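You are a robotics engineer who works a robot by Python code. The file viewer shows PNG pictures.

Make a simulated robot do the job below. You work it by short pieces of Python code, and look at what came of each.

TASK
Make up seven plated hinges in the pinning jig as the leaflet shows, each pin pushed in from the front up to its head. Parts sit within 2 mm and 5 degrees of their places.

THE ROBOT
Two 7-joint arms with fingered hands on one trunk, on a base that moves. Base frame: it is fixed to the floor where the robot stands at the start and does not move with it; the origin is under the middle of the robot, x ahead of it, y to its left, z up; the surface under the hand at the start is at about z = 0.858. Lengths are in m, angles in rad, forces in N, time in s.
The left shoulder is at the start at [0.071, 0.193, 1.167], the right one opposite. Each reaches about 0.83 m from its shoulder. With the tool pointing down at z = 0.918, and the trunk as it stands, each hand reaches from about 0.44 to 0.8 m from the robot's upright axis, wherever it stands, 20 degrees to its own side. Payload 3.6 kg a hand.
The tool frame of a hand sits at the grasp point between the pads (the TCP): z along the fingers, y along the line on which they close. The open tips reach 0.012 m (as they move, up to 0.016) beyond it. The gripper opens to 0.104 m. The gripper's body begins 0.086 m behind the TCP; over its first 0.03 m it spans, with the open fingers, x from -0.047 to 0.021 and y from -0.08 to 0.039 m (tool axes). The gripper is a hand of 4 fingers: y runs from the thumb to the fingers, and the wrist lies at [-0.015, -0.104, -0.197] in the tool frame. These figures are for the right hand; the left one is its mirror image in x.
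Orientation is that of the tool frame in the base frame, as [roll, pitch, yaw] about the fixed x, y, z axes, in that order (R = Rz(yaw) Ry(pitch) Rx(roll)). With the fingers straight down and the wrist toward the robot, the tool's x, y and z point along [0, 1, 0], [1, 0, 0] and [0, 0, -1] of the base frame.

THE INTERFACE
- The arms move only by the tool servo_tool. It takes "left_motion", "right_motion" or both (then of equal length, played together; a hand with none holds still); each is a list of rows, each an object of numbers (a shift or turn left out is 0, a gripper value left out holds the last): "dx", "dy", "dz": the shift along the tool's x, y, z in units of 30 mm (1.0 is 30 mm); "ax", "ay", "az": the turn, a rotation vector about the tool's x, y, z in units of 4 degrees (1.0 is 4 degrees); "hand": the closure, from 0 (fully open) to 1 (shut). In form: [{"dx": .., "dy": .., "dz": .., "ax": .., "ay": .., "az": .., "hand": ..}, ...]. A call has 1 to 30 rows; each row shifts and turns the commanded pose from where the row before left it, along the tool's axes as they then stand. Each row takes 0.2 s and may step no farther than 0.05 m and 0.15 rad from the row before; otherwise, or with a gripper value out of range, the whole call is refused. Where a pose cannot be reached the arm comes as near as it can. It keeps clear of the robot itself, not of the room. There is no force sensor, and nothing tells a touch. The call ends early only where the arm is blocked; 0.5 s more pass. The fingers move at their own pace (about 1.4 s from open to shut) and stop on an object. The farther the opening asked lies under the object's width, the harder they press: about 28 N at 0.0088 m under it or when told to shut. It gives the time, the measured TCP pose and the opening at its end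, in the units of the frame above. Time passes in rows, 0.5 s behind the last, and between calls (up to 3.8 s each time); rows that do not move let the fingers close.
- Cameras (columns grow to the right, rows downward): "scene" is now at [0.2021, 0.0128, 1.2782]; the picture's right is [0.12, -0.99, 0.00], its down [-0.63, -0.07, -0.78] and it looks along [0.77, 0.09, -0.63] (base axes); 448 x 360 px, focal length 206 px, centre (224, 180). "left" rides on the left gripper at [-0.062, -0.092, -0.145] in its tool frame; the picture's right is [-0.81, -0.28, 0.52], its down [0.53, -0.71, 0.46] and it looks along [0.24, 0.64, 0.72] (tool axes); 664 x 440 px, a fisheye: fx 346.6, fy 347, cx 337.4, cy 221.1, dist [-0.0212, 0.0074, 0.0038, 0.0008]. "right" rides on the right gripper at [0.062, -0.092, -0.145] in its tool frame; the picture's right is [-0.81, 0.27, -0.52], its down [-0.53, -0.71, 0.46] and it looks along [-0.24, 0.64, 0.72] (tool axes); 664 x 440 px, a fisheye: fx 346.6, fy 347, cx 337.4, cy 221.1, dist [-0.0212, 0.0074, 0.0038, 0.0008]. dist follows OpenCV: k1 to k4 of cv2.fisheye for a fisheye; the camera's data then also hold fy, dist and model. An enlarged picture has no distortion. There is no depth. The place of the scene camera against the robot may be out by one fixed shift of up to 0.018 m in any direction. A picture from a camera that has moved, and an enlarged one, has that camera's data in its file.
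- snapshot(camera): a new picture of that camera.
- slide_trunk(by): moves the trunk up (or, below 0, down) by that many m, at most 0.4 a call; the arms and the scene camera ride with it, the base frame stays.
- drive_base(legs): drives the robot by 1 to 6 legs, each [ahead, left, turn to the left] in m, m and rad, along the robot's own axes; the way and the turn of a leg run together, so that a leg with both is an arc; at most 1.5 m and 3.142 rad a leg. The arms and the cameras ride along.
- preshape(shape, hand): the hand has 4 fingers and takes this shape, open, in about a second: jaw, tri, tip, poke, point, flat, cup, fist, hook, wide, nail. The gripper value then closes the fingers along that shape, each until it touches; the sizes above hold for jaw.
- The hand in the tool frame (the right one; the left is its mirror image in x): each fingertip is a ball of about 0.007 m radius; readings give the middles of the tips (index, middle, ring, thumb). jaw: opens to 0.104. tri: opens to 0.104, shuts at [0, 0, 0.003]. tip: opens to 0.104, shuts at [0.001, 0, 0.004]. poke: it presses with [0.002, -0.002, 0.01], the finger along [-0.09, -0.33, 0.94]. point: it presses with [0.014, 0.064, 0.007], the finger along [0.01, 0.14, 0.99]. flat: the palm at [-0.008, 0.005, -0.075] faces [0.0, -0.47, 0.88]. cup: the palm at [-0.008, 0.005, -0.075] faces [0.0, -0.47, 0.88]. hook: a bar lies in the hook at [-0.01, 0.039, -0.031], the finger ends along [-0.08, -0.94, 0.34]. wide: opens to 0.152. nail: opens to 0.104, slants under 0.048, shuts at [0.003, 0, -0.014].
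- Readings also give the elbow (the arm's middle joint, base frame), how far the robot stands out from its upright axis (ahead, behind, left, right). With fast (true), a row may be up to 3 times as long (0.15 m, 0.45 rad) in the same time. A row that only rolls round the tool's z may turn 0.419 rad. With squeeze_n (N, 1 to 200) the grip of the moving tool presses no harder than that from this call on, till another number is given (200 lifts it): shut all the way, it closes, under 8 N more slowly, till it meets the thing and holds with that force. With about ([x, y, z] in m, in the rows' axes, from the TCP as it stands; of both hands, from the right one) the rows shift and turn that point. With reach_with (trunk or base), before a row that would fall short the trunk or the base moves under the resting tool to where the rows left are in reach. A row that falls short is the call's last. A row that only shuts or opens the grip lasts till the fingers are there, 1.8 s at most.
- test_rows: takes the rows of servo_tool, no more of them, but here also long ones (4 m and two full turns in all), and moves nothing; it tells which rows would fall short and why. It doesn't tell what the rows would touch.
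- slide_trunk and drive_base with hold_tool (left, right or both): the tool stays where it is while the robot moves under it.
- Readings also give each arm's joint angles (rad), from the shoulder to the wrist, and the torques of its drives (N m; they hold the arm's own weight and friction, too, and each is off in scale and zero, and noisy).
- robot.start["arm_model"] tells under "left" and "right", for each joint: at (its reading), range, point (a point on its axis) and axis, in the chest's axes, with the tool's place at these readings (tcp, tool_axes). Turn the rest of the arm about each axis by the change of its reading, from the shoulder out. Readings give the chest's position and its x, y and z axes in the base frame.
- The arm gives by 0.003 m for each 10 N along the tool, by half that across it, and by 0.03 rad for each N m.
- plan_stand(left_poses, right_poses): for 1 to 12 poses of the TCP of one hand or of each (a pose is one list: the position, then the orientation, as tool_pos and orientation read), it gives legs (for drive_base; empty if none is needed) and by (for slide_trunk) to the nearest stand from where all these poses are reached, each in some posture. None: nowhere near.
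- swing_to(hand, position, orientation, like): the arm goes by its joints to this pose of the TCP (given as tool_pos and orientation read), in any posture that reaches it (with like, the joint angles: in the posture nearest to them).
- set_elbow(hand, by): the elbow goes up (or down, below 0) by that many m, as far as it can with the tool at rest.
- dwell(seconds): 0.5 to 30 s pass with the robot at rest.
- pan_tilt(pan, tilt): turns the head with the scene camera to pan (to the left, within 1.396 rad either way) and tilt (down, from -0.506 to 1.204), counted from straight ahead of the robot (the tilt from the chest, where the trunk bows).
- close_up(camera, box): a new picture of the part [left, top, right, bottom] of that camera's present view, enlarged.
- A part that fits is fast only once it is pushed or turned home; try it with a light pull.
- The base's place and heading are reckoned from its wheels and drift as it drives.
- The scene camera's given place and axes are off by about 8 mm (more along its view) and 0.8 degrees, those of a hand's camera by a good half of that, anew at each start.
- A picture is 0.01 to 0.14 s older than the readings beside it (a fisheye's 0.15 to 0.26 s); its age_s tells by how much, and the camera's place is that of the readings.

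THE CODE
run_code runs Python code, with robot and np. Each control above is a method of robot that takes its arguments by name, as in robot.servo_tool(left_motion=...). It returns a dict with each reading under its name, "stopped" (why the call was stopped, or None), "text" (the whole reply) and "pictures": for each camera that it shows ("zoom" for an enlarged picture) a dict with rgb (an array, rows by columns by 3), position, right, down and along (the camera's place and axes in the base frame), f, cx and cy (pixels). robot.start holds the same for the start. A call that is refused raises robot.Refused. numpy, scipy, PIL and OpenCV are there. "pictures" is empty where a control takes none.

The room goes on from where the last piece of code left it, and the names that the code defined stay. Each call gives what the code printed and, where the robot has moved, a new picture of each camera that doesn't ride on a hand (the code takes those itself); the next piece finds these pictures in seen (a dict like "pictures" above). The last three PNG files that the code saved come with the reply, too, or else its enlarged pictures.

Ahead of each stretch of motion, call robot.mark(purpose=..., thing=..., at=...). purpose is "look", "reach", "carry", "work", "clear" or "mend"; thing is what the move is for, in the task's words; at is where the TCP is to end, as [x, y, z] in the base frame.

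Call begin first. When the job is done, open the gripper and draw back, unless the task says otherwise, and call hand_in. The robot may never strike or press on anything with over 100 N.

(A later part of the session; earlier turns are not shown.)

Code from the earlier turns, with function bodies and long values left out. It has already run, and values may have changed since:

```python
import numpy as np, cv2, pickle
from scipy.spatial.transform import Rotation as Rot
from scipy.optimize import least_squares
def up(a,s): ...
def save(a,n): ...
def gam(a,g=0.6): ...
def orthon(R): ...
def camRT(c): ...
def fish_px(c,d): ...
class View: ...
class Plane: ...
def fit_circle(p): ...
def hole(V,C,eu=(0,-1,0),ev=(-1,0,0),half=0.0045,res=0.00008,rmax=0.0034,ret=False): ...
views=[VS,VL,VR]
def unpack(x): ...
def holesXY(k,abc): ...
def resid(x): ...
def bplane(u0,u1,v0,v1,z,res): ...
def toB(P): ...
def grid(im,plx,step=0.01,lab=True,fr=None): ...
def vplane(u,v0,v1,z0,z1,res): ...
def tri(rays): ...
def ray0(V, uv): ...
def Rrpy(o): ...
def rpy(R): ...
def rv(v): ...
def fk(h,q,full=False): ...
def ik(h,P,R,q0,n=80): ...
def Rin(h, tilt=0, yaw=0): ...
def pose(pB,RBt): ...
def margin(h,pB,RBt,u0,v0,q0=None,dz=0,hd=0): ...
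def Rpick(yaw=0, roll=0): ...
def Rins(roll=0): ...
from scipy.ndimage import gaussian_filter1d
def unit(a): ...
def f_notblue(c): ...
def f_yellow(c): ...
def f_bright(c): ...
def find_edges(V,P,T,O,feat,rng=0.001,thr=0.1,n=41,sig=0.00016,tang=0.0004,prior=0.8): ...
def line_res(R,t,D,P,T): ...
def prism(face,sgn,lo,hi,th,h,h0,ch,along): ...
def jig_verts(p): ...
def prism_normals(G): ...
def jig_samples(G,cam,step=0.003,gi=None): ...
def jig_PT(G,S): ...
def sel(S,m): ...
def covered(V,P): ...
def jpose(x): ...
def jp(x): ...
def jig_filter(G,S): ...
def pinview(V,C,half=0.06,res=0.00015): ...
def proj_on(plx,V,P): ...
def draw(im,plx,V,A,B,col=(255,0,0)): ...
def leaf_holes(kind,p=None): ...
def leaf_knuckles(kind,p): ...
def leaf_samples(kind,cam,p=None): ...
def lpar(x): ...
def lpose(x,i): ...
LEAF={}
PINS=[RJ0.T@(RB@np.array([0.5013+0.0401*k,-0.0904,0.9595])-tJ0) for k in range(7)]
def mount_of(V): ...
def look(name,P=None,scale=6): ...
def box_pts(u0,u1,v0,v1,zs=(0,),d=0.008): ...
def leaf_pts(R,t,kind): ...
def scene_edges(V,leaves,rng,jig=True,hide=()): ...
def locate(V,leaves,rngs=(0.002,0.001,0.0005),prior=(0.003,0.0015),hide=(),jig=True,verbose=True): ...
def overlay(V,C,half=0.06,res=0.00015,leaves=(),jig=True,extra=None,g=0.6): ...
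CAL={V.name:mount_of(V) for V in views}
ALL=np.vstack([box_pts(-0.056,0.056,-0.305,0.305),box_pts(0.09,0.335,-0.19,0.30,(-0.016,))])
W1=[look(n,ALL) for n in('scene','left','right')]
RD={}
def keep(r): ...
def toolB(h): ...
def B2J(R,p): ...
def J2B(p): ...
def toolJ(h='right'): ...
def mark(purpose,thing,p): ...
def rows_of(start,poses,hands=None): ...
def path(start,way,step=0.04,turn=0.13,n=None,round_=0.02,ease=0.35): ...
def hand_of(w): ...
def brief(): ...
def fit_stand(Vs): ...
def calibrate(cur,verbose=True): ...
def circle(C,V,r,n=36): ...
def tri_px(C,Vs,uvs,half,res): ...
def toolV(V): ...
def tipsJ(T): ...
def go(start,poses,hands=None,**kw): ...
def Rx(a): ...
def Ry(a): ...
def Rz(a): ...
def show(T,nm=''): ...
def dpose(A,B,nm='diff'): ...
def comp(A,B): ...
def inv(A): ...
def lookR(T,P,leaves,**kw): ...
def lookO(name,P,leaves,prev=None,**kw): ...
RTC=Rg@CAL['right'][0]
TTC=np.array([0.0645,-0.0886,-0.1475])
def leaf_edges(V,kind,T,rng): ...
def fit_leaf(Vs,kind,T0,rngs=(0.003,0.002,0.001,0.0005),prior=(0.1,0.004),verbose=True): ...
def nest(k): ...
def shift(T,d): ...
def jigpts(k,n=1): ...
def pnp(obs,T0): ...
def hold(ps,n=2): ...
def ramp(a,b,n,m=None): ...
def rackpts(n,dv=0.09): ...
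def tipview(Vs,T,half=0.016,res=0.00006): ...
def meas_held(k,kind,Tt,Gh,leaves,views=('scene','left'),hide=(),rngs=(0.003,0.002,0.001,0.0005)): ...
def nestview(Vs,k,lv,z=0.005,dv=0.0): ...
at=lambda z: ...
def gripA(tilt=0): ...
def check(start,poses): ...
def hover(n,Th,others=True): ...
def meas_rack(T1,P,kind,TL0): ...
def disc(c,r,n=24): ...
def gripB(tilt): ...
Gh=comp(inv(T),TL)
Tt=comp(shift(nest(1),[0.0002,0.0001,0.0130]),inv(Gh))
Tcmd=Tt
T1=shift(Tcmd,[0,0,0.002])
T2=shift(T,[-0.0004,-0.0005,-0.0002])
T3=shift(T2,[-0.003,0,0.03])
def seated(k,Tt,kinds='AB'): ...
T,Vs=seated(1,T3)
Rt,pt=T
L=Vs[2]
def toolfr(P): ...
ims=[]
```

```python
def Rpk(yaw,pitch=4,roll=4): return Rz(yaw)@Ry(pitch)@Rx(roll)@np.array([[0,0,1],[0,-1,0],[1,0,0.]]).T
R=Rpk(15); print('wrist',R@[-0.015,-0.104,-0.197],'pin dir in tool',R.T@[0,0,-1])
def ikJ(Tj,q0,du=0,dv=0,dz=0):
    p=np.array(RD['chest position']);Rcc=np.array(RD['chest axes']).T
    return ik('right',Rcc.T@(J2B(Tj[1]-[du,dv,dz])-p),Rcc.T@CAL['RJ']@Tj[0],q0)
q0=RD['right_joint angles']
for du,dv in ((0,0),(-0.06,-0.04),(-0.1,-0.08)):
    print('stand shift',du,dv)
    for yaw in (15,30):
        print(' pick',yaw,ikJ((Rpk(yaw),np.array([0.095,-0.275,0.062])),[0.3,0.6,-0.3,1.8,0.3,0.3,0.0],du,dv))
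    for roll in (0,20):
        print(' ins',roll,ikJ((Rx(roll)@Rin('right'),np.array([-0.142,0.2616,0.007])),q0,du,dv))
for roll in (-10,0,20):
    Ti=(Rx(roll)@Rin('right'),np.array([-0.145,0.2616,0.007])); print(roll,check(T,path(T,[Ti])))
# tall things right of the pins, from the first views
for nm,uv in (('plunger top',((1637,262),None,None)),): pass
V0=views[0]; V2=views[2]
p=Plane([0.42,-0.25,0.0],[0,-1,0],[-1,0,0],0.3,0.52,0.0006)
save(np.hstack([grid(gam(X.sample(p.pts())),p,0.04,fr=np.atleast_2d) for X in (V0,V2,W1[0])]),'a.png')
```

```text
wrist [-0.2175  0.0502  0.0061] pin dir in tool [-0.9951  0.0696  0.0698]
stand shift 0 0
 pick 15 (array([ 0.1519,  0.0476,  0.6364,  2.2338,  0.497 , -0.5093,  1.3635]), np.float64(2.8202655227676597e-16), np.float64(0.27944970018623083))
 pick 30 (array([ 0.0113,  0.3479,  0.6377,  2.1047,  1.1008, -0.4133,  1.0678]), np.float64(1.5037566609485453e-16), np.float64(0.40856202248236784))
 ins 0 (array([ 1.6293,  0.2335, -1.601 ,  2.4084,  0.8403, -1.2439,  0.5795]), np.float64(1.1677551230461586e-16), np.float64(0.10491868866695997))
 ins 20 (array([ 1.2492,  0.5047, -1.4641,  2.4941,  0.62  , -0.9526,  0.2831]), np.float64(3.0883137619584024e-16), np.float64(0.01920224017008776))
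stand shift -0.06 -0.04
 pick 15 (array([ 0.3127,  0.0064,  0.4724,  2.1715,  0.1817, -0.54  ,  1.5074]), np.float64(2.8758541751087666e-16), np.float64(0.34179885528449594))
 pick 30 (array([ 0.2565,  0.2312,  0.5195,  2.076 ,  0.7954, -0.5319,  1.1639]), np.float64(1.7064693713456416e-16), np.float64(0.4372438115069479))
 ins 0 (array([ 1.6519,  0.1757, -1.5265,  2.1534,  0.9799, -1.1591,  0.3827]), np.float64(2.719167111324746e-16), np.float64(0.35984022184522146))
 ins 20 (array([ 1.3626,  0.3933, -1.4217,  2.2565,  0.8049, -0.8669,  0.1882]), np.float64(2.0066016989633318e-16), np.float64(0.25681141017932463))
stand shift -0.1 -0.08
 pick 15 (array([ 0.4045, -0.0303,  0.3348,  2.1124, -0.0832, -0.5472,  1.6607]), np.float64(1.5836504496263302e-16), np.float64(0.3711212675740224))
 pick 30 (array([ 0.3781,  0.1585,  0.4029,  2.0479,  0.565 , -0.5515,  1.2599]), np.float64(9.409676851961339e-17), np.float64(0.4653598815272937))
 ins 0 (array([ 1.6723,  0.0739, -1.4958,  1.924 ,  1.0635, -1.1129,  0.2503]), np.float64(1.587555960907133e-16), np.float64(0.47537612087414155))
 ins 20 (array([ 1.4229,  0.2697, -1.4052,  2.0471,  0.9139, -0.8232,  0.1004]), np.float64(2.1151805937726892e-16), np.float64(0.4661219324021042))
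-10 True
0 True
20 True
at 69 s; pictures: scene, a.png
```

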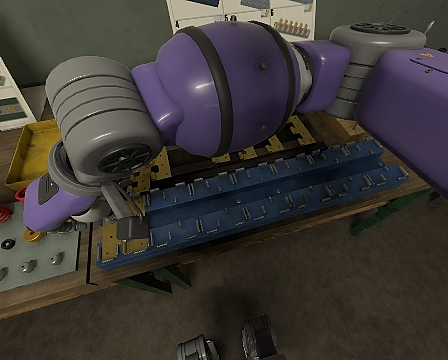

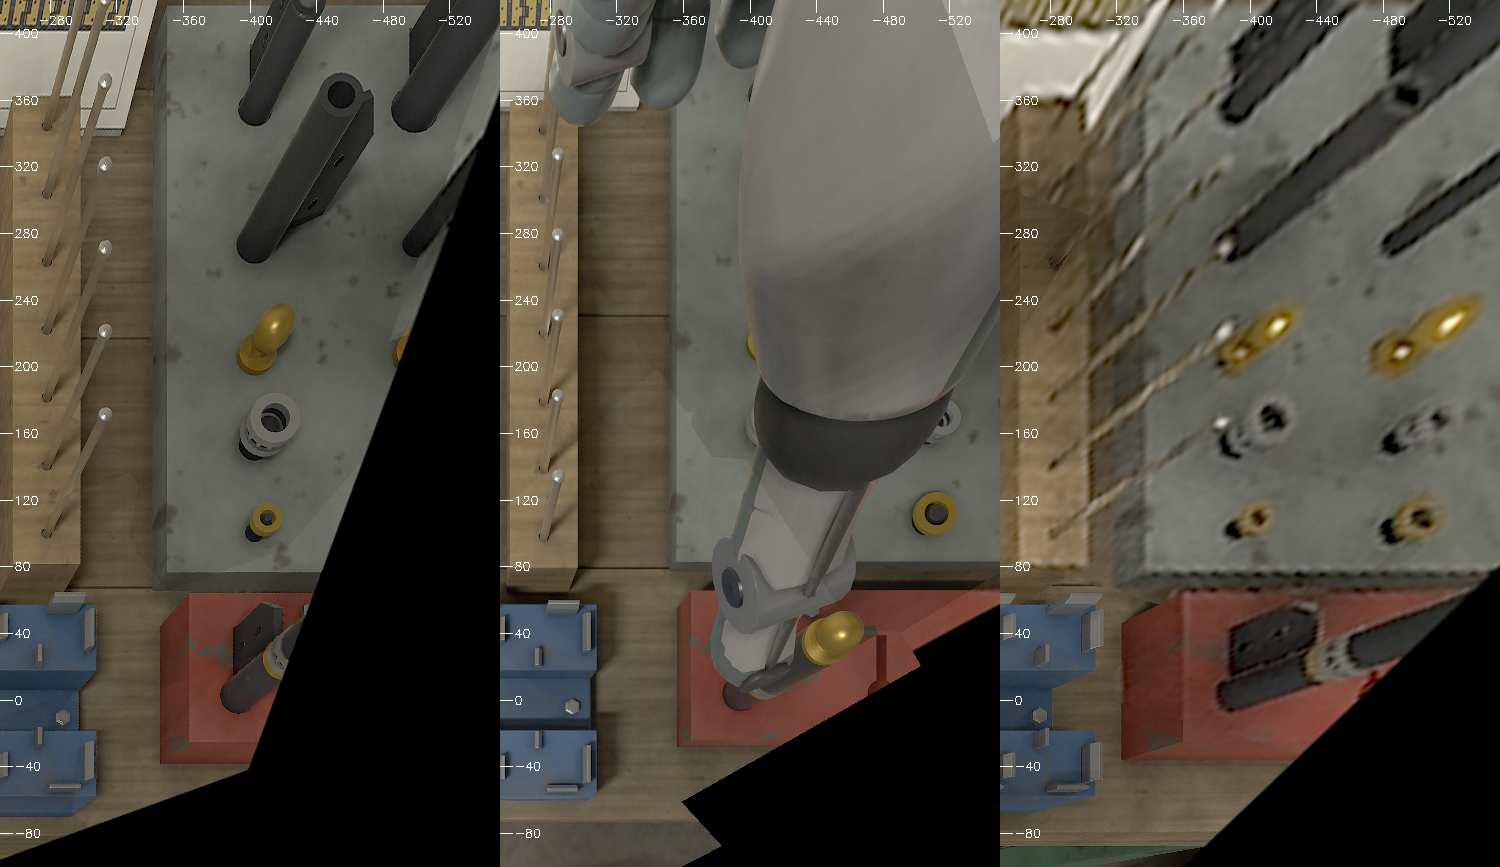

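```python
lib=r'''
HP=np.array([[-0.015,-0.104,-0.197,0.045],[0.062,-0.092,-0.145,0.025],[-0.035,0.035,-0.07,0.012],[-0.035,0.035,-0.025,0.012],[0.01,0.035,-0.05,0.014],[-0.015,-0.05,-0.125,0.035],[0,-0.05,-0.05,0.02],[0,0,0.003,0.01]])
def clear(ps):
    for R,p in ps:
        W=HP[:,:3]@R.T+p; i=np.argmin(W[:,2]-HP[:,3]); print((p*1000).round(0),'low',i,((W[i,2]-HP[i,3])*1000).round(0),'wrist',(W[0]*1000).round(0),'minv',((W[:,1]-HP[:,3]).min()*1000).round(0))
def Rpk(yaw,pitch=4,roll=4): return Rz(yaw)@Ry(pitch)@Rx(roll)@np.array([[0,0,1],[0,-1,0],[1,0,0.]]).T
def slerp(Ra,Rb,f): return Ra@rv(Rot.from_matrix(Ra.T@Rb).as_rotvec()*f)
def elbowJ(): return B2J(np.eye(3),np.array(RD['right_elbow']))[1]
'''
open('lib15.py','w').write(lib); exec(lib)
Rp=Rpk(18); pp=np.array([PINS[0][0],PINS[0][1],0.062])
Tpre=(Rp,pp-Rp[:,2]*0.03)
way=[(slerp(T[0],Rp,0.1),np.array([0.0,0.22,0.10])),(slerp(T[0],Rp,0.85),np.array([0.02,-0.21,0.115])),(Rp,Tpre[1]+[-0.015,0.0,0.018]),Tpre]
ps=path(T,way,step=0.042,turn=0.125,round_=0.05,ease=0.3); print(len(ps)); clear(ps); print(check(T,ps))
q=q0
for X in ps[::3]+[ps[-1]]:
    q,e,m=ikJ(X,q); print(q.round(2),round(e,4),round(m,2))
```

```text
28
[ -3. 269.  62.] low 7 49.0 wrist [-28. 149. 249.] minv 104.0
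[ -2. 249.  77.] low 7 64.0 wrist [-32. 120. 256.] minv 75.0
[ -1. 229.  92.] low 7 79.0 wrist [-36.  89. 262.] minv 44.0
[  1. 209. 100.] low 7 87.0 wrist [-42.  60. 260.] minv 15.0
[  1. 189. 101.] low 7 88.0 wrist [-49.  31. 251.] minv -14.0
[  2. 168. 102.] low 7 89.0 wrist [-57.   3. 240.] minv -42.0
[  3. 147. 103.] low 7 90.0 wrist [-66. -24. 228.] minv -69.0
[  4. 125. 103.] low 7 91.0 wrist [-76. -50. 216.] minv -95.0
[  5. 102. 104.] low 7 92.0 wrist [-87. -75. 203.] minv -120.0
[  7.  79. 105.] low 7 93.0 wrist [-98. -99. 190.] minv -144.0
[  8.  56. 106.] low 6 90.0 wrist [-110. -120.  177.] minv -165.0
[  9.  32. 107.] low 6 87.0 wrist [-122. -140.  164.] minv -185.0
[ 10.   8. 107.] low 6 85.0 wrist [-134. -157.  152.] minv -202.0
[ 11. -16. 108.] low 6 83.0 wrist [-145. -172.  141.] minv -217.0
[ 12. -40. 109.] low 6 82.0 wrist [-156. -185.  131.] minv -230.0
[ 13. -64. 110.] low 0 77.0 wrist [-166. -197.  122.] minv -242.0
[ 14. -88. 111.] low 0 70.0 wrist [-175. -206.  115.] minv -251.0
[  15. -111.  112.] low 0 65.0 wrist [-183. -214.  110.] minv -259.0
[  16. -134.  112.] low 0 61.0 wrist [-189. -221.  106.] minv -266.0
[  18. -157.  113.] low 0 59.0 wrist [-194. -227.  104.] minv -272.0
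[  19. -179.  114.] low 0 58.0 wrist [-198. -232.  103.] minv -277.0
[  20. -200.  114.] low 0 58.0 wrist [-200. -236.  103.] minv -289.0
[  24. -219.  110.] low 0 56.0 wrist [-198. -239.  101.] minv -305.0
[  31. -237.  103.] low 0 51.0 wrist [-192. -240.   96.] minv -318.0
[  38. -253.   96.] low 0 47.0 wrist [-185. -242.   92.] minv -329.0
[  45. -268.   89.] low 3 44.0 wrist [-177. -244.   90.] minv -339.0
[  53. -280.   80.] low 3 33.0 wrist [-167. -245.   84.] minv -347.0
[  67. -285.   64.] low 3 17.0 wrist [-153. -246.   70.] minv -350.0
right hand would fall short: row 6, 7, 8, 9, 10, 11, 12, 13, 16 (row 6: joint 4 at its end (1 is at the shoulder); short by 0.009 m and 0.052 rad; another posture of the arm reaches the last pose; with reach_with the robot looks for a place from which the rows are in reach)
right fingertips at the last pose, as now bent (base frame): [[0.446, -0.227, 0.948], [0.391, -0.206, 0.945], [0.382, -0.203, 0.929], [0.441, -0.184, 0.951]]
False
[ 1.75  0.35 -1.41  2.21  1.   -1.12  0.28] 0.0 0.31
[ 1.64  0.65 -1.24  2.44  0.95 -1.03  0.42] 0.0 0.08
[ 1.34  1.   -1.07  2.51  0.8  -0.76  0.55] 0.0403 0.0
[ 0.77  1.38 -0.71  2.51  0.29 -0.31  1.08] 0.0725 0.0
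[-0.4   1.14  0.35  2.51 -0.1  -0.05  1.5 ] 0.043 0.0
[-0.53  0.83  0.49  2.51  0.09  0.1   1.47] 0.0 0.01
[-0.54  0.63  0.57  2.45  0.31  0.12  1.48] 0.0 0.07
[-0.48  0.48  0.64  2.42  0.59 -0.    1.43] 0.0 0.1
[-0.23  0.28  0.67  2.36  0.73 -0.27  1.36] 0.0 0.16
[-0.02  0.17  0.66  2.25  0.62 -0.42  1.43] 0.0 0.27
[-0.02  0.18  0.66  2.25  0.61 -0.41  1.44] 0.0 0.27
at 69 s; pictures: scene
```

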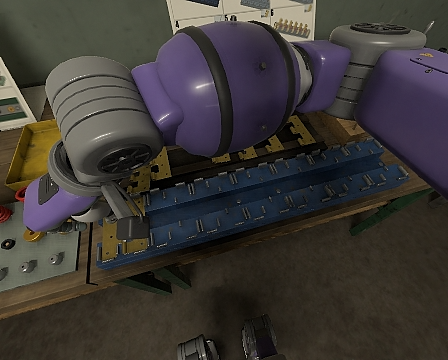

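```python
way=[(slerp(T[0],Rp,0.05),np.array([0.04,0.23,0.095])),(slerp(T[0],Rp,0.3),np.array([0.125,0.09,0.10])),(slerp(T[0],Rp,0.7),np.array([0.12,-0.09,0.11])),(slerp(T[0],Rp,0.97),np.array([0.06,-0.23,0.105])),(Rp,Tpre[1]+[-0.012,0.0,0.015]),Tpre]
ps=path(T,way,step=0.044,turn=0.13,round_=0.05,ease=0.25); print(len(ps)); clear(ps[::2]+ps[-2:]); print(check(T,ps))
q=q0
for X in ps[::3]+[ps[-1]]:
    q,e,m=ikJ(X,q); print(q.round(2),round(e,4),round(m,2))
```

```text
28
[ 11. 267.  65.] low 7 52.0 wrist [-12. 150. 254.] minv 105.0
[ 43. 224.  94.] low 7 81.0 wrist [ 12.  92. 271.] minv 47.0
[ 68. 183.  97.] low 7 84.0 wrist [ 23.  31. 253.] minv -14.0
[ 95. 140.  98.] low 7 86.0 wrist [ 30. -29. 229.] minv -74.0
[121.  95. 100.] low 7 87.0 wrist [ 32. -82. 203.] minv -127.0
[124.  55. 102.] low 6 87.0 wrist [   9. -121.  176.] minv -166.0
[123.  16. 104.] low 6 82.0 wrist [ -19. -150.  151.] minv -195.0
[122. -23. 106.] low 6 79.0 wrist [ -45. -169.  129.] minv -214.0
[121. -62. 108.] low 0 68.0 wrist [ -68. -180.  113.] minv -225.0
[ 115. -101.  110.] low 0 58.0 wrist [ -91. -186.  103.] minv -231.0
[  97. -144.  108.] low 0 52.0 wrist [-120. -193.   97.] minv -238.0
[  80. -184.  107.] low 0 53.0 wrist [-143. -198.   98.] minv -268.0
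[  64. -222.  105.] low 0 58.0 wrist [-159. -204.  103.] minv -296.0
[  58. -272.   83.] low 3 36.0 wrist [-162. -236.   88.] minv -338.0
[  58. -272.   83.] low 3 36.0 wrist [-162. -236.   88.] minv -338.0
[  67. -285.   64.] low 3 17.0 wrist [-153. -246.   70.] minv -350.0
True
[ 1.77  0.35 -1.4   2.16  1.06 -1.11  0.21] 0.0 0.36
[ 1.67  0.63 -1.22  2.22  1.15 -0.99  0.14] 0.0 0.29
[ 1.44  0.9  -1.05  2.24  1.17 -0.71  0.14] 0.0 0.27
[ 1.2   1.12 -0.91  2.22  1.18 -0.35  0.25] 0.0 0.3
[ 0.57  1.15 -0.38  2.27  0.82 -0.16  0.69] 0.0 0.25
[ 0.15  0.88  0.06  2.29  0.74 -0.16  0.83] 0.0 0.22
[ 0.03  0.56  0.28  2.32  0.73 -0.24  0.92] 0.0 0.19
[-0.04  0.29  0.46  2.39  0.7  -0.34  1.08] 0.0 0.13
[-0.04  0.14  0.6   2.43  0.55 -0.48  1.39] 0.0 0.08
[-0.02  0.18  0.66  2.25  0.61 -0.41  1.44] 0.0 0.27
[-0.02  0.18  0.66  2.25  0.61 -0.41  1.44] 0.0 0.27
at 69 s; pictures: scene
```

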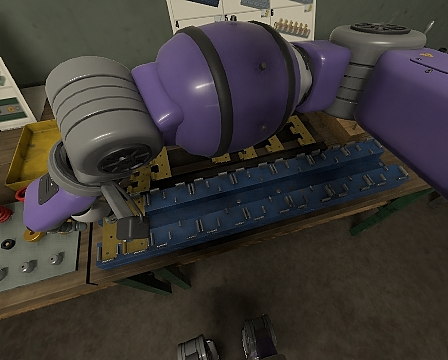

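```python
mark('reach','first pin',pp)
keep(robot.preshape(shape='tri',hand='right')); brief()
ps=hold(path(T,way,n=28,round_=0.05,ease=0.3,step=0.044,turn=0.13),2)
go(T,ps,ramp(0.104,0.026,len(ps),10),squeeze_n=200); brief(); print('elbow',elbowJ())
keep(robot.dwell(seconds=0.5))
Pp=np.vstack([box_pts(0.0,0.2,-0.30,-0.1,(-0.01,)),box_pts(0.04,0.14,-0.31,-0.25,(0.03,0.06,0.08))])
V=lookR(Tpre,np.vstack([Pp,box_pts(0.09,0.335,-0.19,0.0,(-0.016,))]),list(LEAF),scale=4.5); T=toolV(V); dpose(T,Tpre,'tool err'); dpose(T,toolJ(),'vs reading')
Vs=[V]+[lookO(c,np.vstack([Pp,ALL[::3]]),list(LEAF)) for c in ('scene','left')]
save(np.hstack([gam(X.base['rgb']) for X in (Vs[0],Vs[2])]),'a.png')
tp=tipsJ(T)
save(np.hstack([overlay(X,T[1]+T[0][:,2]*0.012,0.045,0.00014,jig=False,extra=[np.vstack(x) for x in zip(*[circle(tp[i],X,r) for i,r in((0,.0068),(1,.0068),(3,.0075))])]) for X in Vs]),'b.png')
```

```text
t 70.1 tcpJ [ -4.7 287.   50.7] rpy [178.4  10.6 179.8] w 0.0946 q [1.824, 0.264, -1.497, 2.117, 1.033, -1.089, 0.257]
 tips [[0.0102, 0.0583, 0.0025], [-0.0094, 0.052, 0.004], [-0.0248, -0.0069, -0.0548], [0.0005, -0.0592, 0.0021]]
t 76.6 tcpJ [  69.7 -283.    68.5] rpy [-136.2  -84.8  -25.7] w 0.0228 q [0.024, 0.141, 0.674, 2.241, 0.672, -0.447, 1.339]
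 tips [[0.0091, 0.0196, 0.0048], [-0.0095, 0.0195, 0.004], [-0.025, -0.0067, -0.0559], [-0.0002, -0.0201, 0.0029]]
elbow [-0.4015 -0.1132  0.0023]
right n 74 in 63 med 0.039 rot [ 9.  -4.4  6.8] shift [-4.88 -1.03 -0.78] sd [0.94 0.78 0.72]
tool err [-4.29  0.8  -0.39] [ 0.52 -0.25  0.39]
vs reading [-7.48 -0.85 -4.87] [0.73 0.05 0.09]
scene n 2653 in 2263 med 0.078 rot [ 0.5 -0.2  0.1] shift [0.12 0.25 0.39] sd [0.04 0.05 0.04]
left n 1331 in 1135 med 0.074 rot [ 0.5 -0.9  0.1] shift [ 0.52  0.25 -0.22] sd [0.07 0.08 0.07]
at 77 s; pictures: scene, a.png, b.png
```

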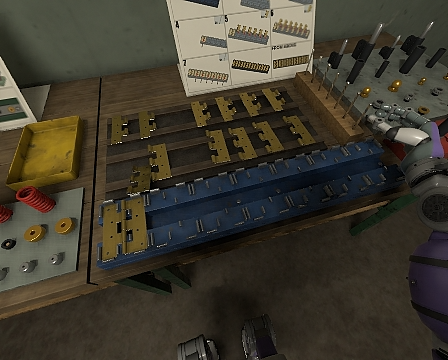

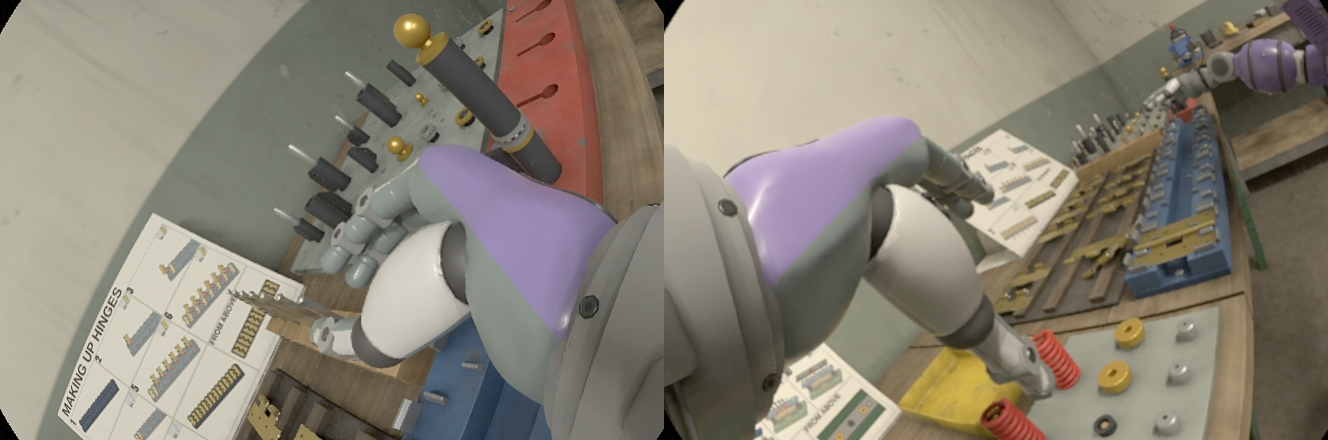

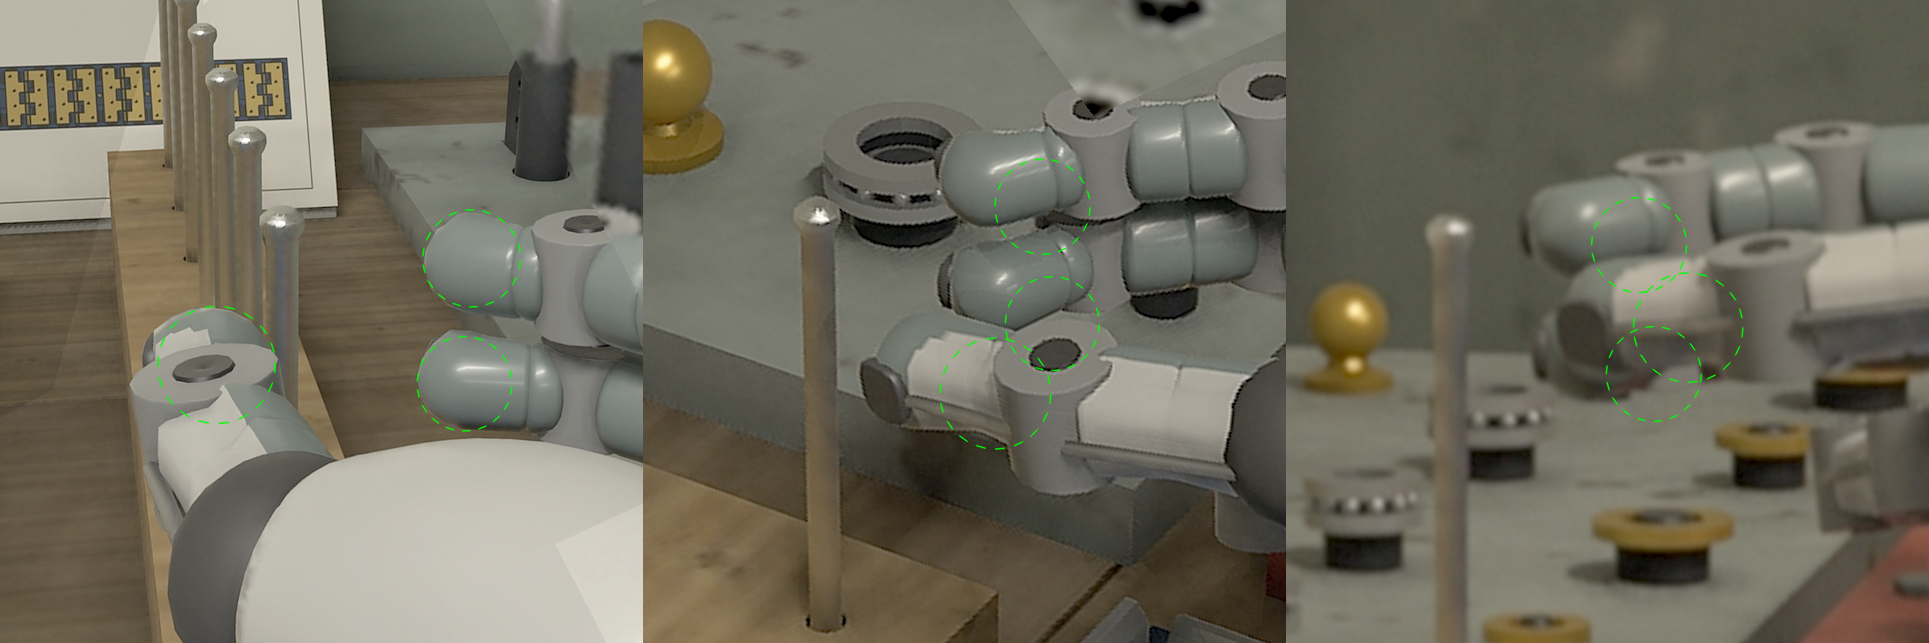

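```python
lib=r'''
PR=0.00238
def toolE():
    R,p=toolJ(); return R,p+R@[0,0.0003,0.0019]
def grad_edges(V,P,T,O,rng,seg=0.002,n=61,sig=0.00014):
    """colour step of any kind across the line; gives profiles (points by offsets) and the offsets"""
    Dw=P-V.t; dist=np.linalg.norm(Dw,axis=1); d=Dw/dist[:,None]
    nn=unit(np.cross(d,T)); nn*=np.sign((nn*O).sum(1))[:,None]
    s=np.linspace(-1,1,n)*rng; C=0; A=np.linspace(-seg,seg,7)
    for a in A: C=C+V.sample_dirs(((Dw+a*T)[:,None,:]+s[None,:,None]*nn[:,None,:])@V.R).astype(np.float32)/len(A)
    sg=max(sig,np.median(dist)*V.pix*0.7)/(s[1]-s[0])
    L=np.log(C+12); g=gaussian_filter1d(L,sg,axis=1,order=1,mode='nearest')*sg*2.5
    ch=g-g.mean(-1,keepdims=True)
    return np.sqrt((g.mean(-1))**2+6*(ch**2).sum(-1)),s,nn,Dw
def pin_obs(V,A,a,ss,rng,r=None):
    """rays to the pin's axis at distances ss along it from A (direction a)"""
    r=r or PR; P=A+np.outer(ss,a); T=np.tile(a,(len(P),1)); O=np.cross(P-V.t,T)
    n=int((rng+r+0.0006)*2/0.00005)|1
    g,s,nn,Dw=grad_edges(V,P,T,O,rng+r+0.0006,n=n); ds=s[1]-s[0]; k=int(round(r/ds))
    gl=g[:,:-2*k];gr=g[:,2*k:]; c=s[k:-k]
    sc=np.sqrt(gl*gr)*np.exp(-0.5*(c/rng)**2)*(np.abs(c)<=rng); j=np.argmax(sc,1); i=np.arange(len(P)); w=int(0.00025/ds); e=[];wd=[]
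    for ii,jj in zip(i,j):
        m=[]
        for cc in (jj,jj+2*k):
            lo=max(cc-w,0); q=g[ii,lo:cc+w+1]; m.append(s[lo+np.argmax(q)])
        e.append(np.mean(m));wd.append(m[1]-m[0])
    e=np.array(e); ok=(np.minimum(gl[i,j],gr[i,j])>0.03)&covered(V,P)
    return unit((Dw+e[:,None]*nn)@V.R),ok,e,np.array(wd)
def fit_pin(Vs,A,a,ss,rngs=(0.002,0.001,0.0005),prior=(0.003,0.05),verbose=True):
    """ss: one array of distances for all views, or one for each"""
    sl=ss if isinstance(ss,list) else [ss]*len(Vs)
    e1=unit(np.cross(a,[0.3,0.9,0.1]));e2=np.cross(a,e1); x=np.zeros(4); sm=np.mean(np.concatenate(sl))
    def un(x): b=unit(a+x[2]*e1+x[3]*e2); return A+sm*a+x[0]*e1+x[1]*e2-sm*b,b
    for rng in rngs:
        E=[]
        for V,s_ in zip(Vs,sl):
            D,ok,e,wd=pin_obs(V,*un(x),s_,rng); E.append((V,D[ok],s_[ok],wd[ok]))
        def rr(x):
            B,b=un(x); return np.concatenate([line_res(V.R,V.t,D,B+np.outer(s_,b),np.tile(b,(len(s_),1))) for V,D,s_,_ in E])
        sg=max(0.0001,rng/6)
        for k in range(6):
            w=1/np.sqrt(1+(rr(x)/(sg*(6 if k==0 else 2.5 if k==1 else 1)))**2)
            s=least_squares(lambda x:np.r_[w*rr(x)/sg/1.5,x[:2]/prior[0],x[2:]/prior[1]],x,x_scale=1e-3,method='lm'); x=s.x
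    B,b=un(x)
    if verbose: print('pin',[(V.name,len(D),int((np.abs(line_res(V.R,V.t,D,B+np.outer(s_,b),np.tile(b,(len(s_),1))))<0.00015).sum()),round(float(np.median(wd))*1000,2) if len(wd) else 0) for V,D,s_,wd in E])
    return B,b
def pin_lines(V,A,a,s0,s1,r=None):
    r=r or PR; s=np.arange(s0,s1,0.004); P=A+np.outer(s,a); n=unit(np.cross(P-V.t,a))
    Q=np.vstack([P+r*n,P-r*n]); return Q,Q+a*0.0015
def cat(*xs): return [np.vstack(x) for x in zip(*xs)]
'''
open('lib16.py','w').write(lib); exec(lib)
DOWN=np.array([0,0,-1.])
PIN={}
for k in range(7):
    A=np.r_[PINS[k][:2],0.0775]
    PIN[k]=fit_pin([views[0],views[1],views[2],Vs[1],Vs[2]],A,DOWN,np.arange(0.01,0.068,0.004)); print(k,(PIN[k][0]*1000).round(2),PIN[k][1])
save(np.hstack([overlay(X,PIN[0][0]+[0,0,-0.03],(0.02,0.04),0.00008,jig=False,extra=cat(pin_lines(X,*PIN[0],0,0.07),circle(PIN[0][0],X,0.001))) for X in (views[0],Vs[1],Vs[2])]),'a.png')
```

```text
pin [('scene', 15, 15, 4.79), ('left', 14, 13, 4.94), ('right', 15, 15, 4.79), ('scene', 15, 14, 4.69), ('left', 15, 15, 4.54)]
0 [  95.29 -275.65   77.5 ] [-0.0005 -0.0002 -1.    ]
pin [('scene', 15, 14, 4.79), ('left', 15, 12, 4.94), ('right', 15, 14, 4.79), ('scene', 15, 15, 4.69), ('left', 15, 13, 4.89)]
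1 [ 135.31 -275.61   77.5 ] [-0.001   0.0003 -1.    ]
pin [('scene', 15, 14, 4.79), ('left', 13, 10, 4.99), ('right', 15, 15, 4.89), ('scene', 14, 14, 4.64), ('left', 15, 14, 5.14)]
2 [ 175.38 -275.61   77.5 ] [-0.0003  0.0003 -1.    ]
pin [('scene', 15, 15, 4.79), ('left', 11, 10, 4.99), ('right', 15, 14, 4.89), ('scene', 8, 8, 4.64), ('left', 15, 11, 5.04)]
3 [ 215.41 -275.57   77.5 ] [-0.0013 -0.0004 -1.    ]
pin [('scene', 15, 12, 4.84), ('left', 12, 8, 4.89), ('right', 15, 13, 4.89), ('scene', 3, 3, 4.59), ('left', 15, 15, 5.09)]
4 [ 255.76 -275.67   77.5 ] [-0.0049  0.0007 -1.    ]
pin [('scene', 15, 14, 4.79), ('left', 15, 8, 4.74), ('right', 14, 11, 4.94), ('scene', 0, 0, 0), ('left', 13, 13, 5.14)]
5 [ 295.7  -275.67   77.5 ] [-0.0011  0.0001 -1.    ]
pin [('scene', 15, 11, 4.74), ('left', 15, 12, 4.49), ('right', 14, 7, 4.87), ('scene', 0, 0, 0), ('left', 0, 0, 0)]
6 [ 336.75 -276.13   77.49] [-0.0164  0.0079 -0.9998]
at 77 s; pictures: a.png
```

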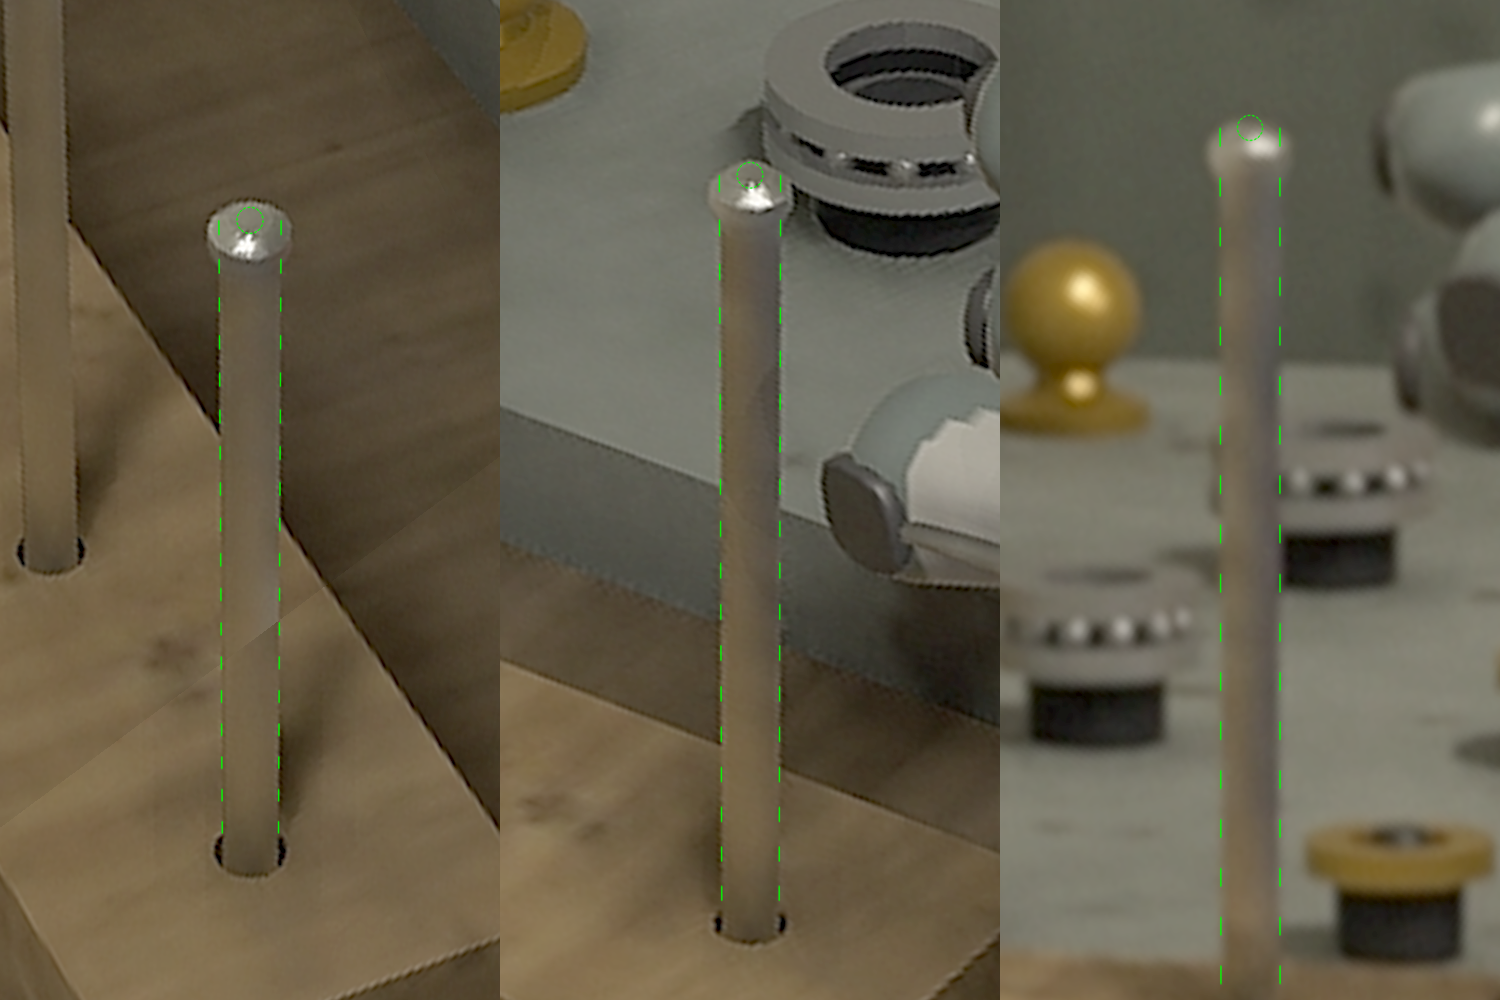

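```python
PIN={k:(np.array([0.0953+0.04007*k,-0.27563,0.0777]),DOWN) for k in range(7)}
Te=toolE(); V=Vs[0]; V.R=Te[0]@RTC; V.t=Te[1]+Te[0]@TTC
locate(V,list(LEAF),(0.002,0.001,0.0005),prior=(0.003,0.0012)); T=toolV(V); dpose(T,Te,'vs reading')
tp=tipsJ(T)
def triview(Vs,T,pin,half=0.035,res=0.00011,s1=0.07):
    tp=tipsJ(T)
    return np.hstack([overlay(X,T[1]+T[0][:,2]*0.008,half,res,jig=False,extra=cat(pin_lines(X,*pin,0,s1),*[circle(tp[i],X,r) for i,r in((0,.0068),(1,.0068),(3,.0075))])) for X in Vs])
save(triview(Vs,T,PIN[0]),'a.png')
```

```text
right n 187 in 183 med 0.035 rot [ 1.1  1.4 -0.3] shift [-0.3  -0.46 -1.83] sd [0.24 0.27 0.3 ]
vs reading [-0.43 -0.41 -2.09] [ 0.06  0.08 -0.01]
at 77 s; pictures: a.png
```

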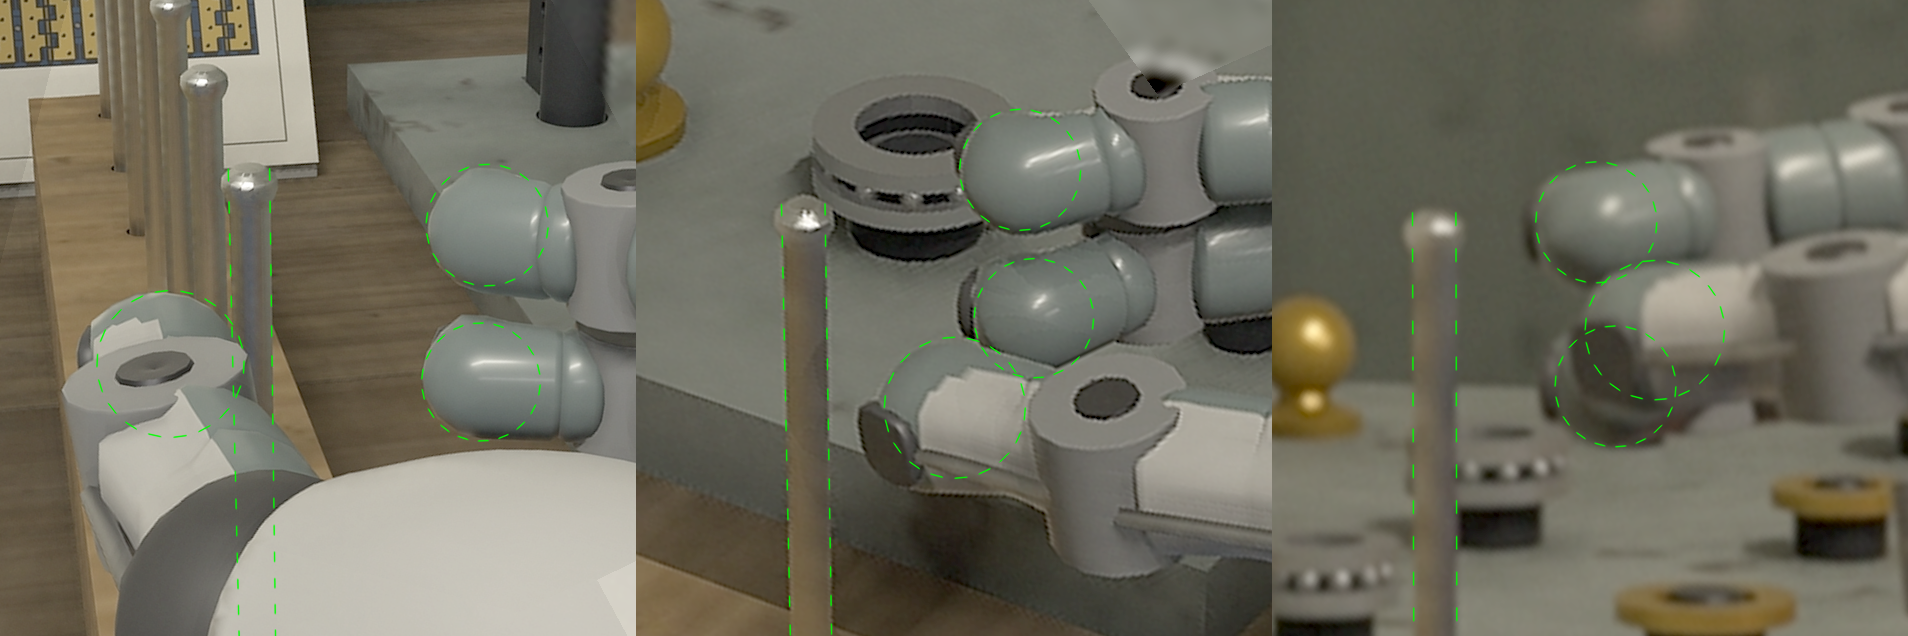

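```python
lib=r'''
def pin_grip(k,R): return R,np.r_[PIN[k][0][:2],0.0612]-R@[0,0,0.0036]
def meas_pick(Tt,k,pin,ss=None,right=True):
    u=PIN[k][0][0]
    Pp=np.vstack([box_pts(u-0.09,u+0.1,-0.30,-0.1,(-0.01,)),box_pts(-0.02,0.02,-0.03,0.03,(-0.07,-0.05,-0.03,0,0.02))+Tt[1]])
    V=look('right'); Te=toolE(); V.R=Te[0]@RTC; V.t=Te[1]+Te[0]@TTC+[0,0,-0.001]
    V.cover(robot,np.vstack([Pp,box_pts(0.09,0.335,-0.19,0.0,(-0.016,))]),4.5); locate(V,list(LEAF),(0.002,0.001,0.0005),prior=(0.003,0.0012))
    T=toolV(V); dpose(T,Tt,'tool err'); dpose(T,Te,'vs reading')
    Vs=[V]+[lookO(c,np.vstack([Pp,ALL[::3]]),list(LEAF)) for c in ('scene','left')]
    if pin is not None:
        pin=fit_pin(Vs,*pin,np.arange(0.006,0.068,0.003) if ss is None else ss)
        A=T[0].T@(pin[0]-T[1]);a=T[0].T@pin[1]; print('pin in tool at x=0',((A-a*A[0]/a[0])*1000).round(2),a.round(3),'top',(pin[0]*1000).round(1),pin[1])
    return T,pin,Vs
'''
open('lib17.py','w').write(lib); exec(lib)
Tg=pin_grip(0,Rpk(18,2,3))
go(T,hold(path(T,[(Tg[0],Tg[1]-Tg[0][:,2]*0.012),Tg],n=4,round_=0.006,ease=0.8),4)); brief()
T,pin,Vs=meas_pick(Tg,0,PIN[0])
save(triview(Vs,T,pin,0.025,0.00008),'a.png')
```

```text
t 78.8 tcpJ [  90.5 -276.8   63.4] rpy [-125.4  -86.2  -36.5] w 0.0228 q [0.089, 0.126, 0.625, 2.189, 0.642, -0.408, 1.314]
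 tips [[0.0091, 0.0196, 0.0048], [-0.0095, 0.0195, 0.004], [-0.025, -0.0067, -0.0559], [-0.0002, -0.0201, 0.0029]]
right n 160 in 152 med 0.050 rot [ 1.4 -1.8  1.2] shift [-1.4  -0.74 -1.07] sd [0.3  0.29 0.4 ]
tool err [-0.66 -0.19  0.12] [0.11 0.12 0.23]
vs reading [-1.23 -0.43 -1.82] [ 0.08 -0.1   0.07]
scene n 2635 in 2253 med 0.075 rot [ 0.5 -0.2  0.1] shift [0.15 0.29 0.38] sd [0.04 0.05 0.04]
left n 1326 in 1128 med 0.082 rot [ 0.5 -0.8  0.3] shift [ 0.48  0.21 -0.27] sd [0.07 0.08 0.07]
pin [('right', 11, 11, 4.79), ('scene', 17, 16, 4.79), ('left', 20, 14, 4.44)]
pin in tool at x=0 [0.   0.05 4.32] [-0.998  0.057  0.035] top [  95.4 -275.6   77.7] [-0.0011 -0.0023 -1.    ]
at 79 s; pictures: scene, a.png
```

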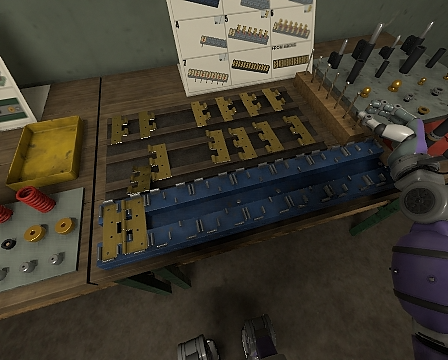

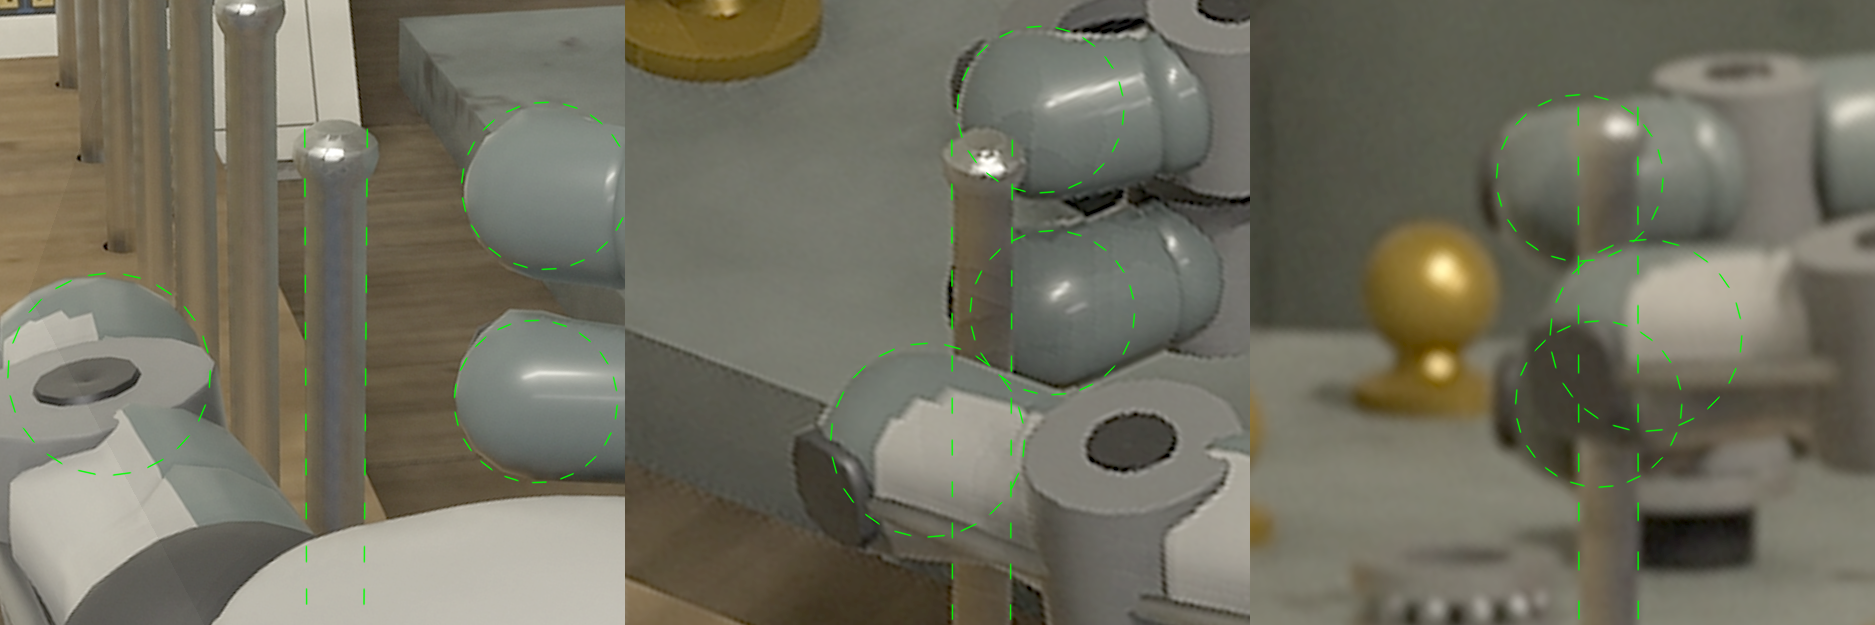

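```python
Tg=shift(T,T[0][:,2]*0.0012)
go(T,[Tg,Tg,Tg,Tg],[None,1.0,None,None],squeeze_n=8); brief()
T,pin,Vs=meas_pick(Tg,0,PIN[0])
save(triview(Vs,T,pin,0.025,0.00008),'a.png')
```

```text
t 80.7 tcpJ [  92.  -277.7   63.7] rpy [-121.4  -86.3  -40.5] w 0.0 q [0.093, 0.126, 0.625, 2.187, 0.642, -0.41, 1.314]
 tips [[0.0082, 0.007, 0.0039], [-0.0089, 0.0076, 0.004], [-0.0251, -0.0066, -0.0593], [-0.0001, -0.0074, 0.0032]]
right n 160 in 152 med 0.042 rot [0.2 1.4 2. ] shift [-1.37 -0.17 -1.09] sd [0.3  0.29 0.4 ]
tool err [ 0.12 -0.66 -0.14] [ 0.1  -0.03  0.04]
vs reading [-1.4   0.18 -2.32] [0.01 0.08 0.12]
scene n 2638 in 2230 med 0.077 rot [ 0.4 -0.2  0.1] shift [0.13 0.34 0.39] sd [0.04 0.05 0.04]
left n 1319 in 1122 med 0.080 rot [ 0.5 -0.9  0.3] shift [ 0.42  0.23 -0.29] sd [0.07 0.08 0.07]
pin [('right', 6, 3, 4.69), ('scene', 19, 14, 4.79), ('left', 17, 17, 4.49)]
pin in tool at x=0 [ 0.   -0.19  2.55] [-0.997  0.067  0.045] top [  94.6 -276.1   77.7] [ 0.0123 -0.0069 -0.9999]
at 81 s; pictures: scene, a.png
```

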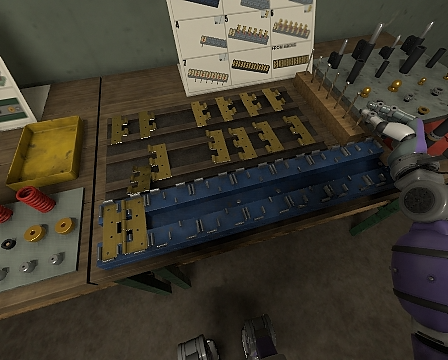

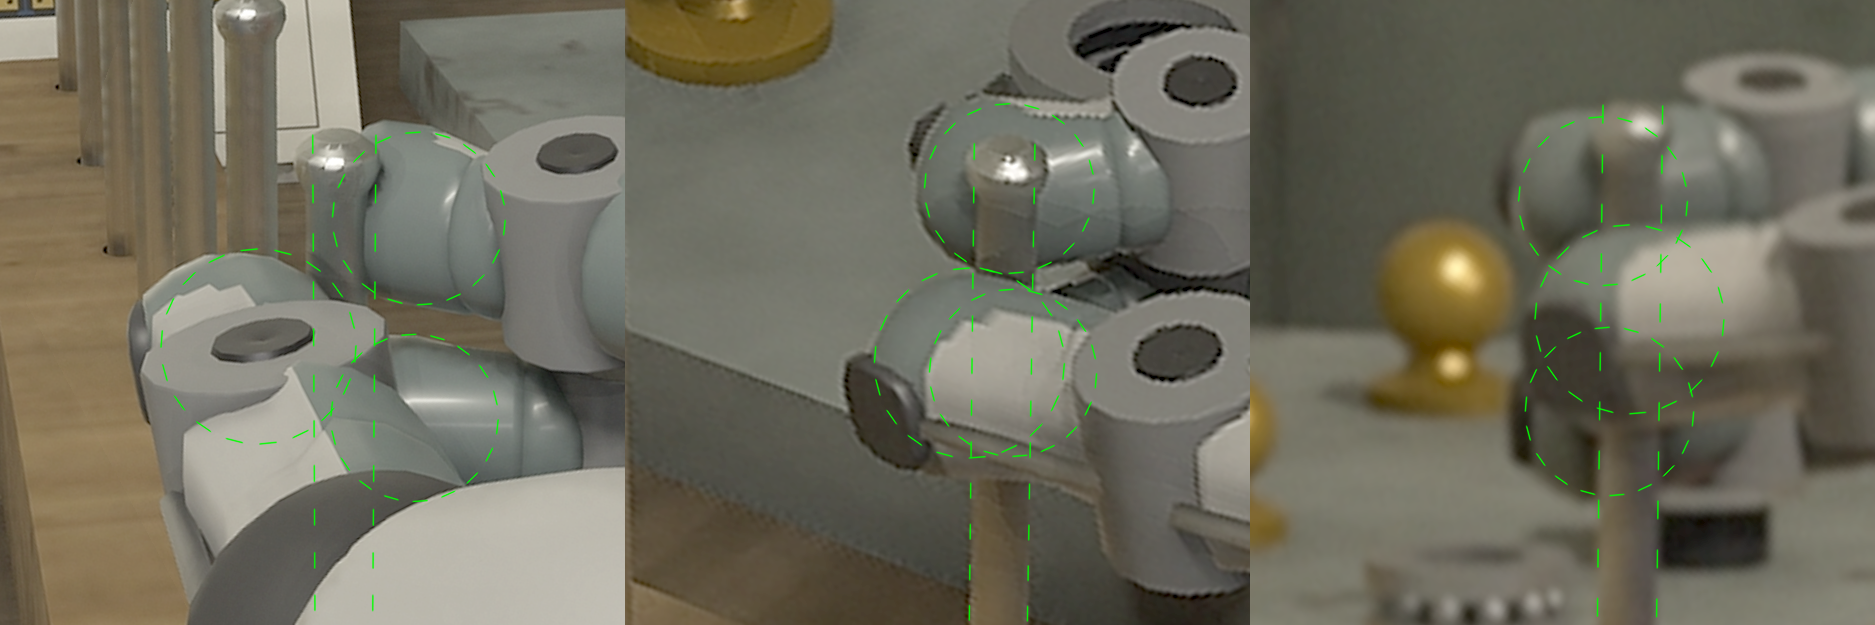

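```python
mark('carry','pin to hinge 1',nest(1)[1]+[-0.14,0,0.007])
T1=shift(T,[0,0,0.015])
go(T,hold(path(T,[T1],n=2,ease=0.5),5)); brief()
T,pin2,Vs=meas_pick(T1,0,(pin[0]+[0,0,0.015],pin[1]),[np.r_[0.005,0.007,0.009,0.011],np.r_[0.006,0.009,np.arange(0.032,0.08,0.003)],np.r_[0.006,np.arange(0.032,0.08,0.003)]])
save(triview(Vs,T,pin2,0.025,0.00008),'a.png')
```

```text
t 82.2 tcpJ [  91.8 -277.3   77. ] rpy [-121.4  -86.3  -40.5] w 0.0 q [0.112, 0.122, 0.648, 2.225, 0.627, -0.469, 1.333]
 tips [[0.0082, 0.007, 0.0039], [-0.0089, 0.0076, 0.004], [-0.0261, -0.0037, -0.0659], [-0.0008, -0.008, 0.004]]
right n 138 in 132 med 0.039 rot [0.6 1.4 1.9] shift [-1.15 -0.33  0.06] sd [0.27 0.37 0.41]
tool err [ 0.03  0.22 -0.53] [ 0.02  0.   -0.01]
vs reading [-1.19  0.03 -1.19] [0.04 0.08 0.11]
scene n 2635 in 2254 med 0.077 rot [ 0.4 -0.2  0. ] shift [0.15 0.32 0.38] sd [0.04 0.05 0.04]
left n 1299 in 1091 med 0.079 rot [ 0.5 -0.8  0.2] shift [ 0.53  0.23 -0.22] sd [0.07 0.08 0.07]
pin [('right', 4, 4, 4.56), ('scene', 18, 17, 4.79), ('left', 17, 14, 4.54)]
pin in tool at x=0 [ 0.   -0.81  2.49] [-0.997  0.07   0.046] top [  94.4 -275.3   92.7] [ 0.014  -0.0092 -0.9999]
at 82 s; pictures: scene, a.png
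```

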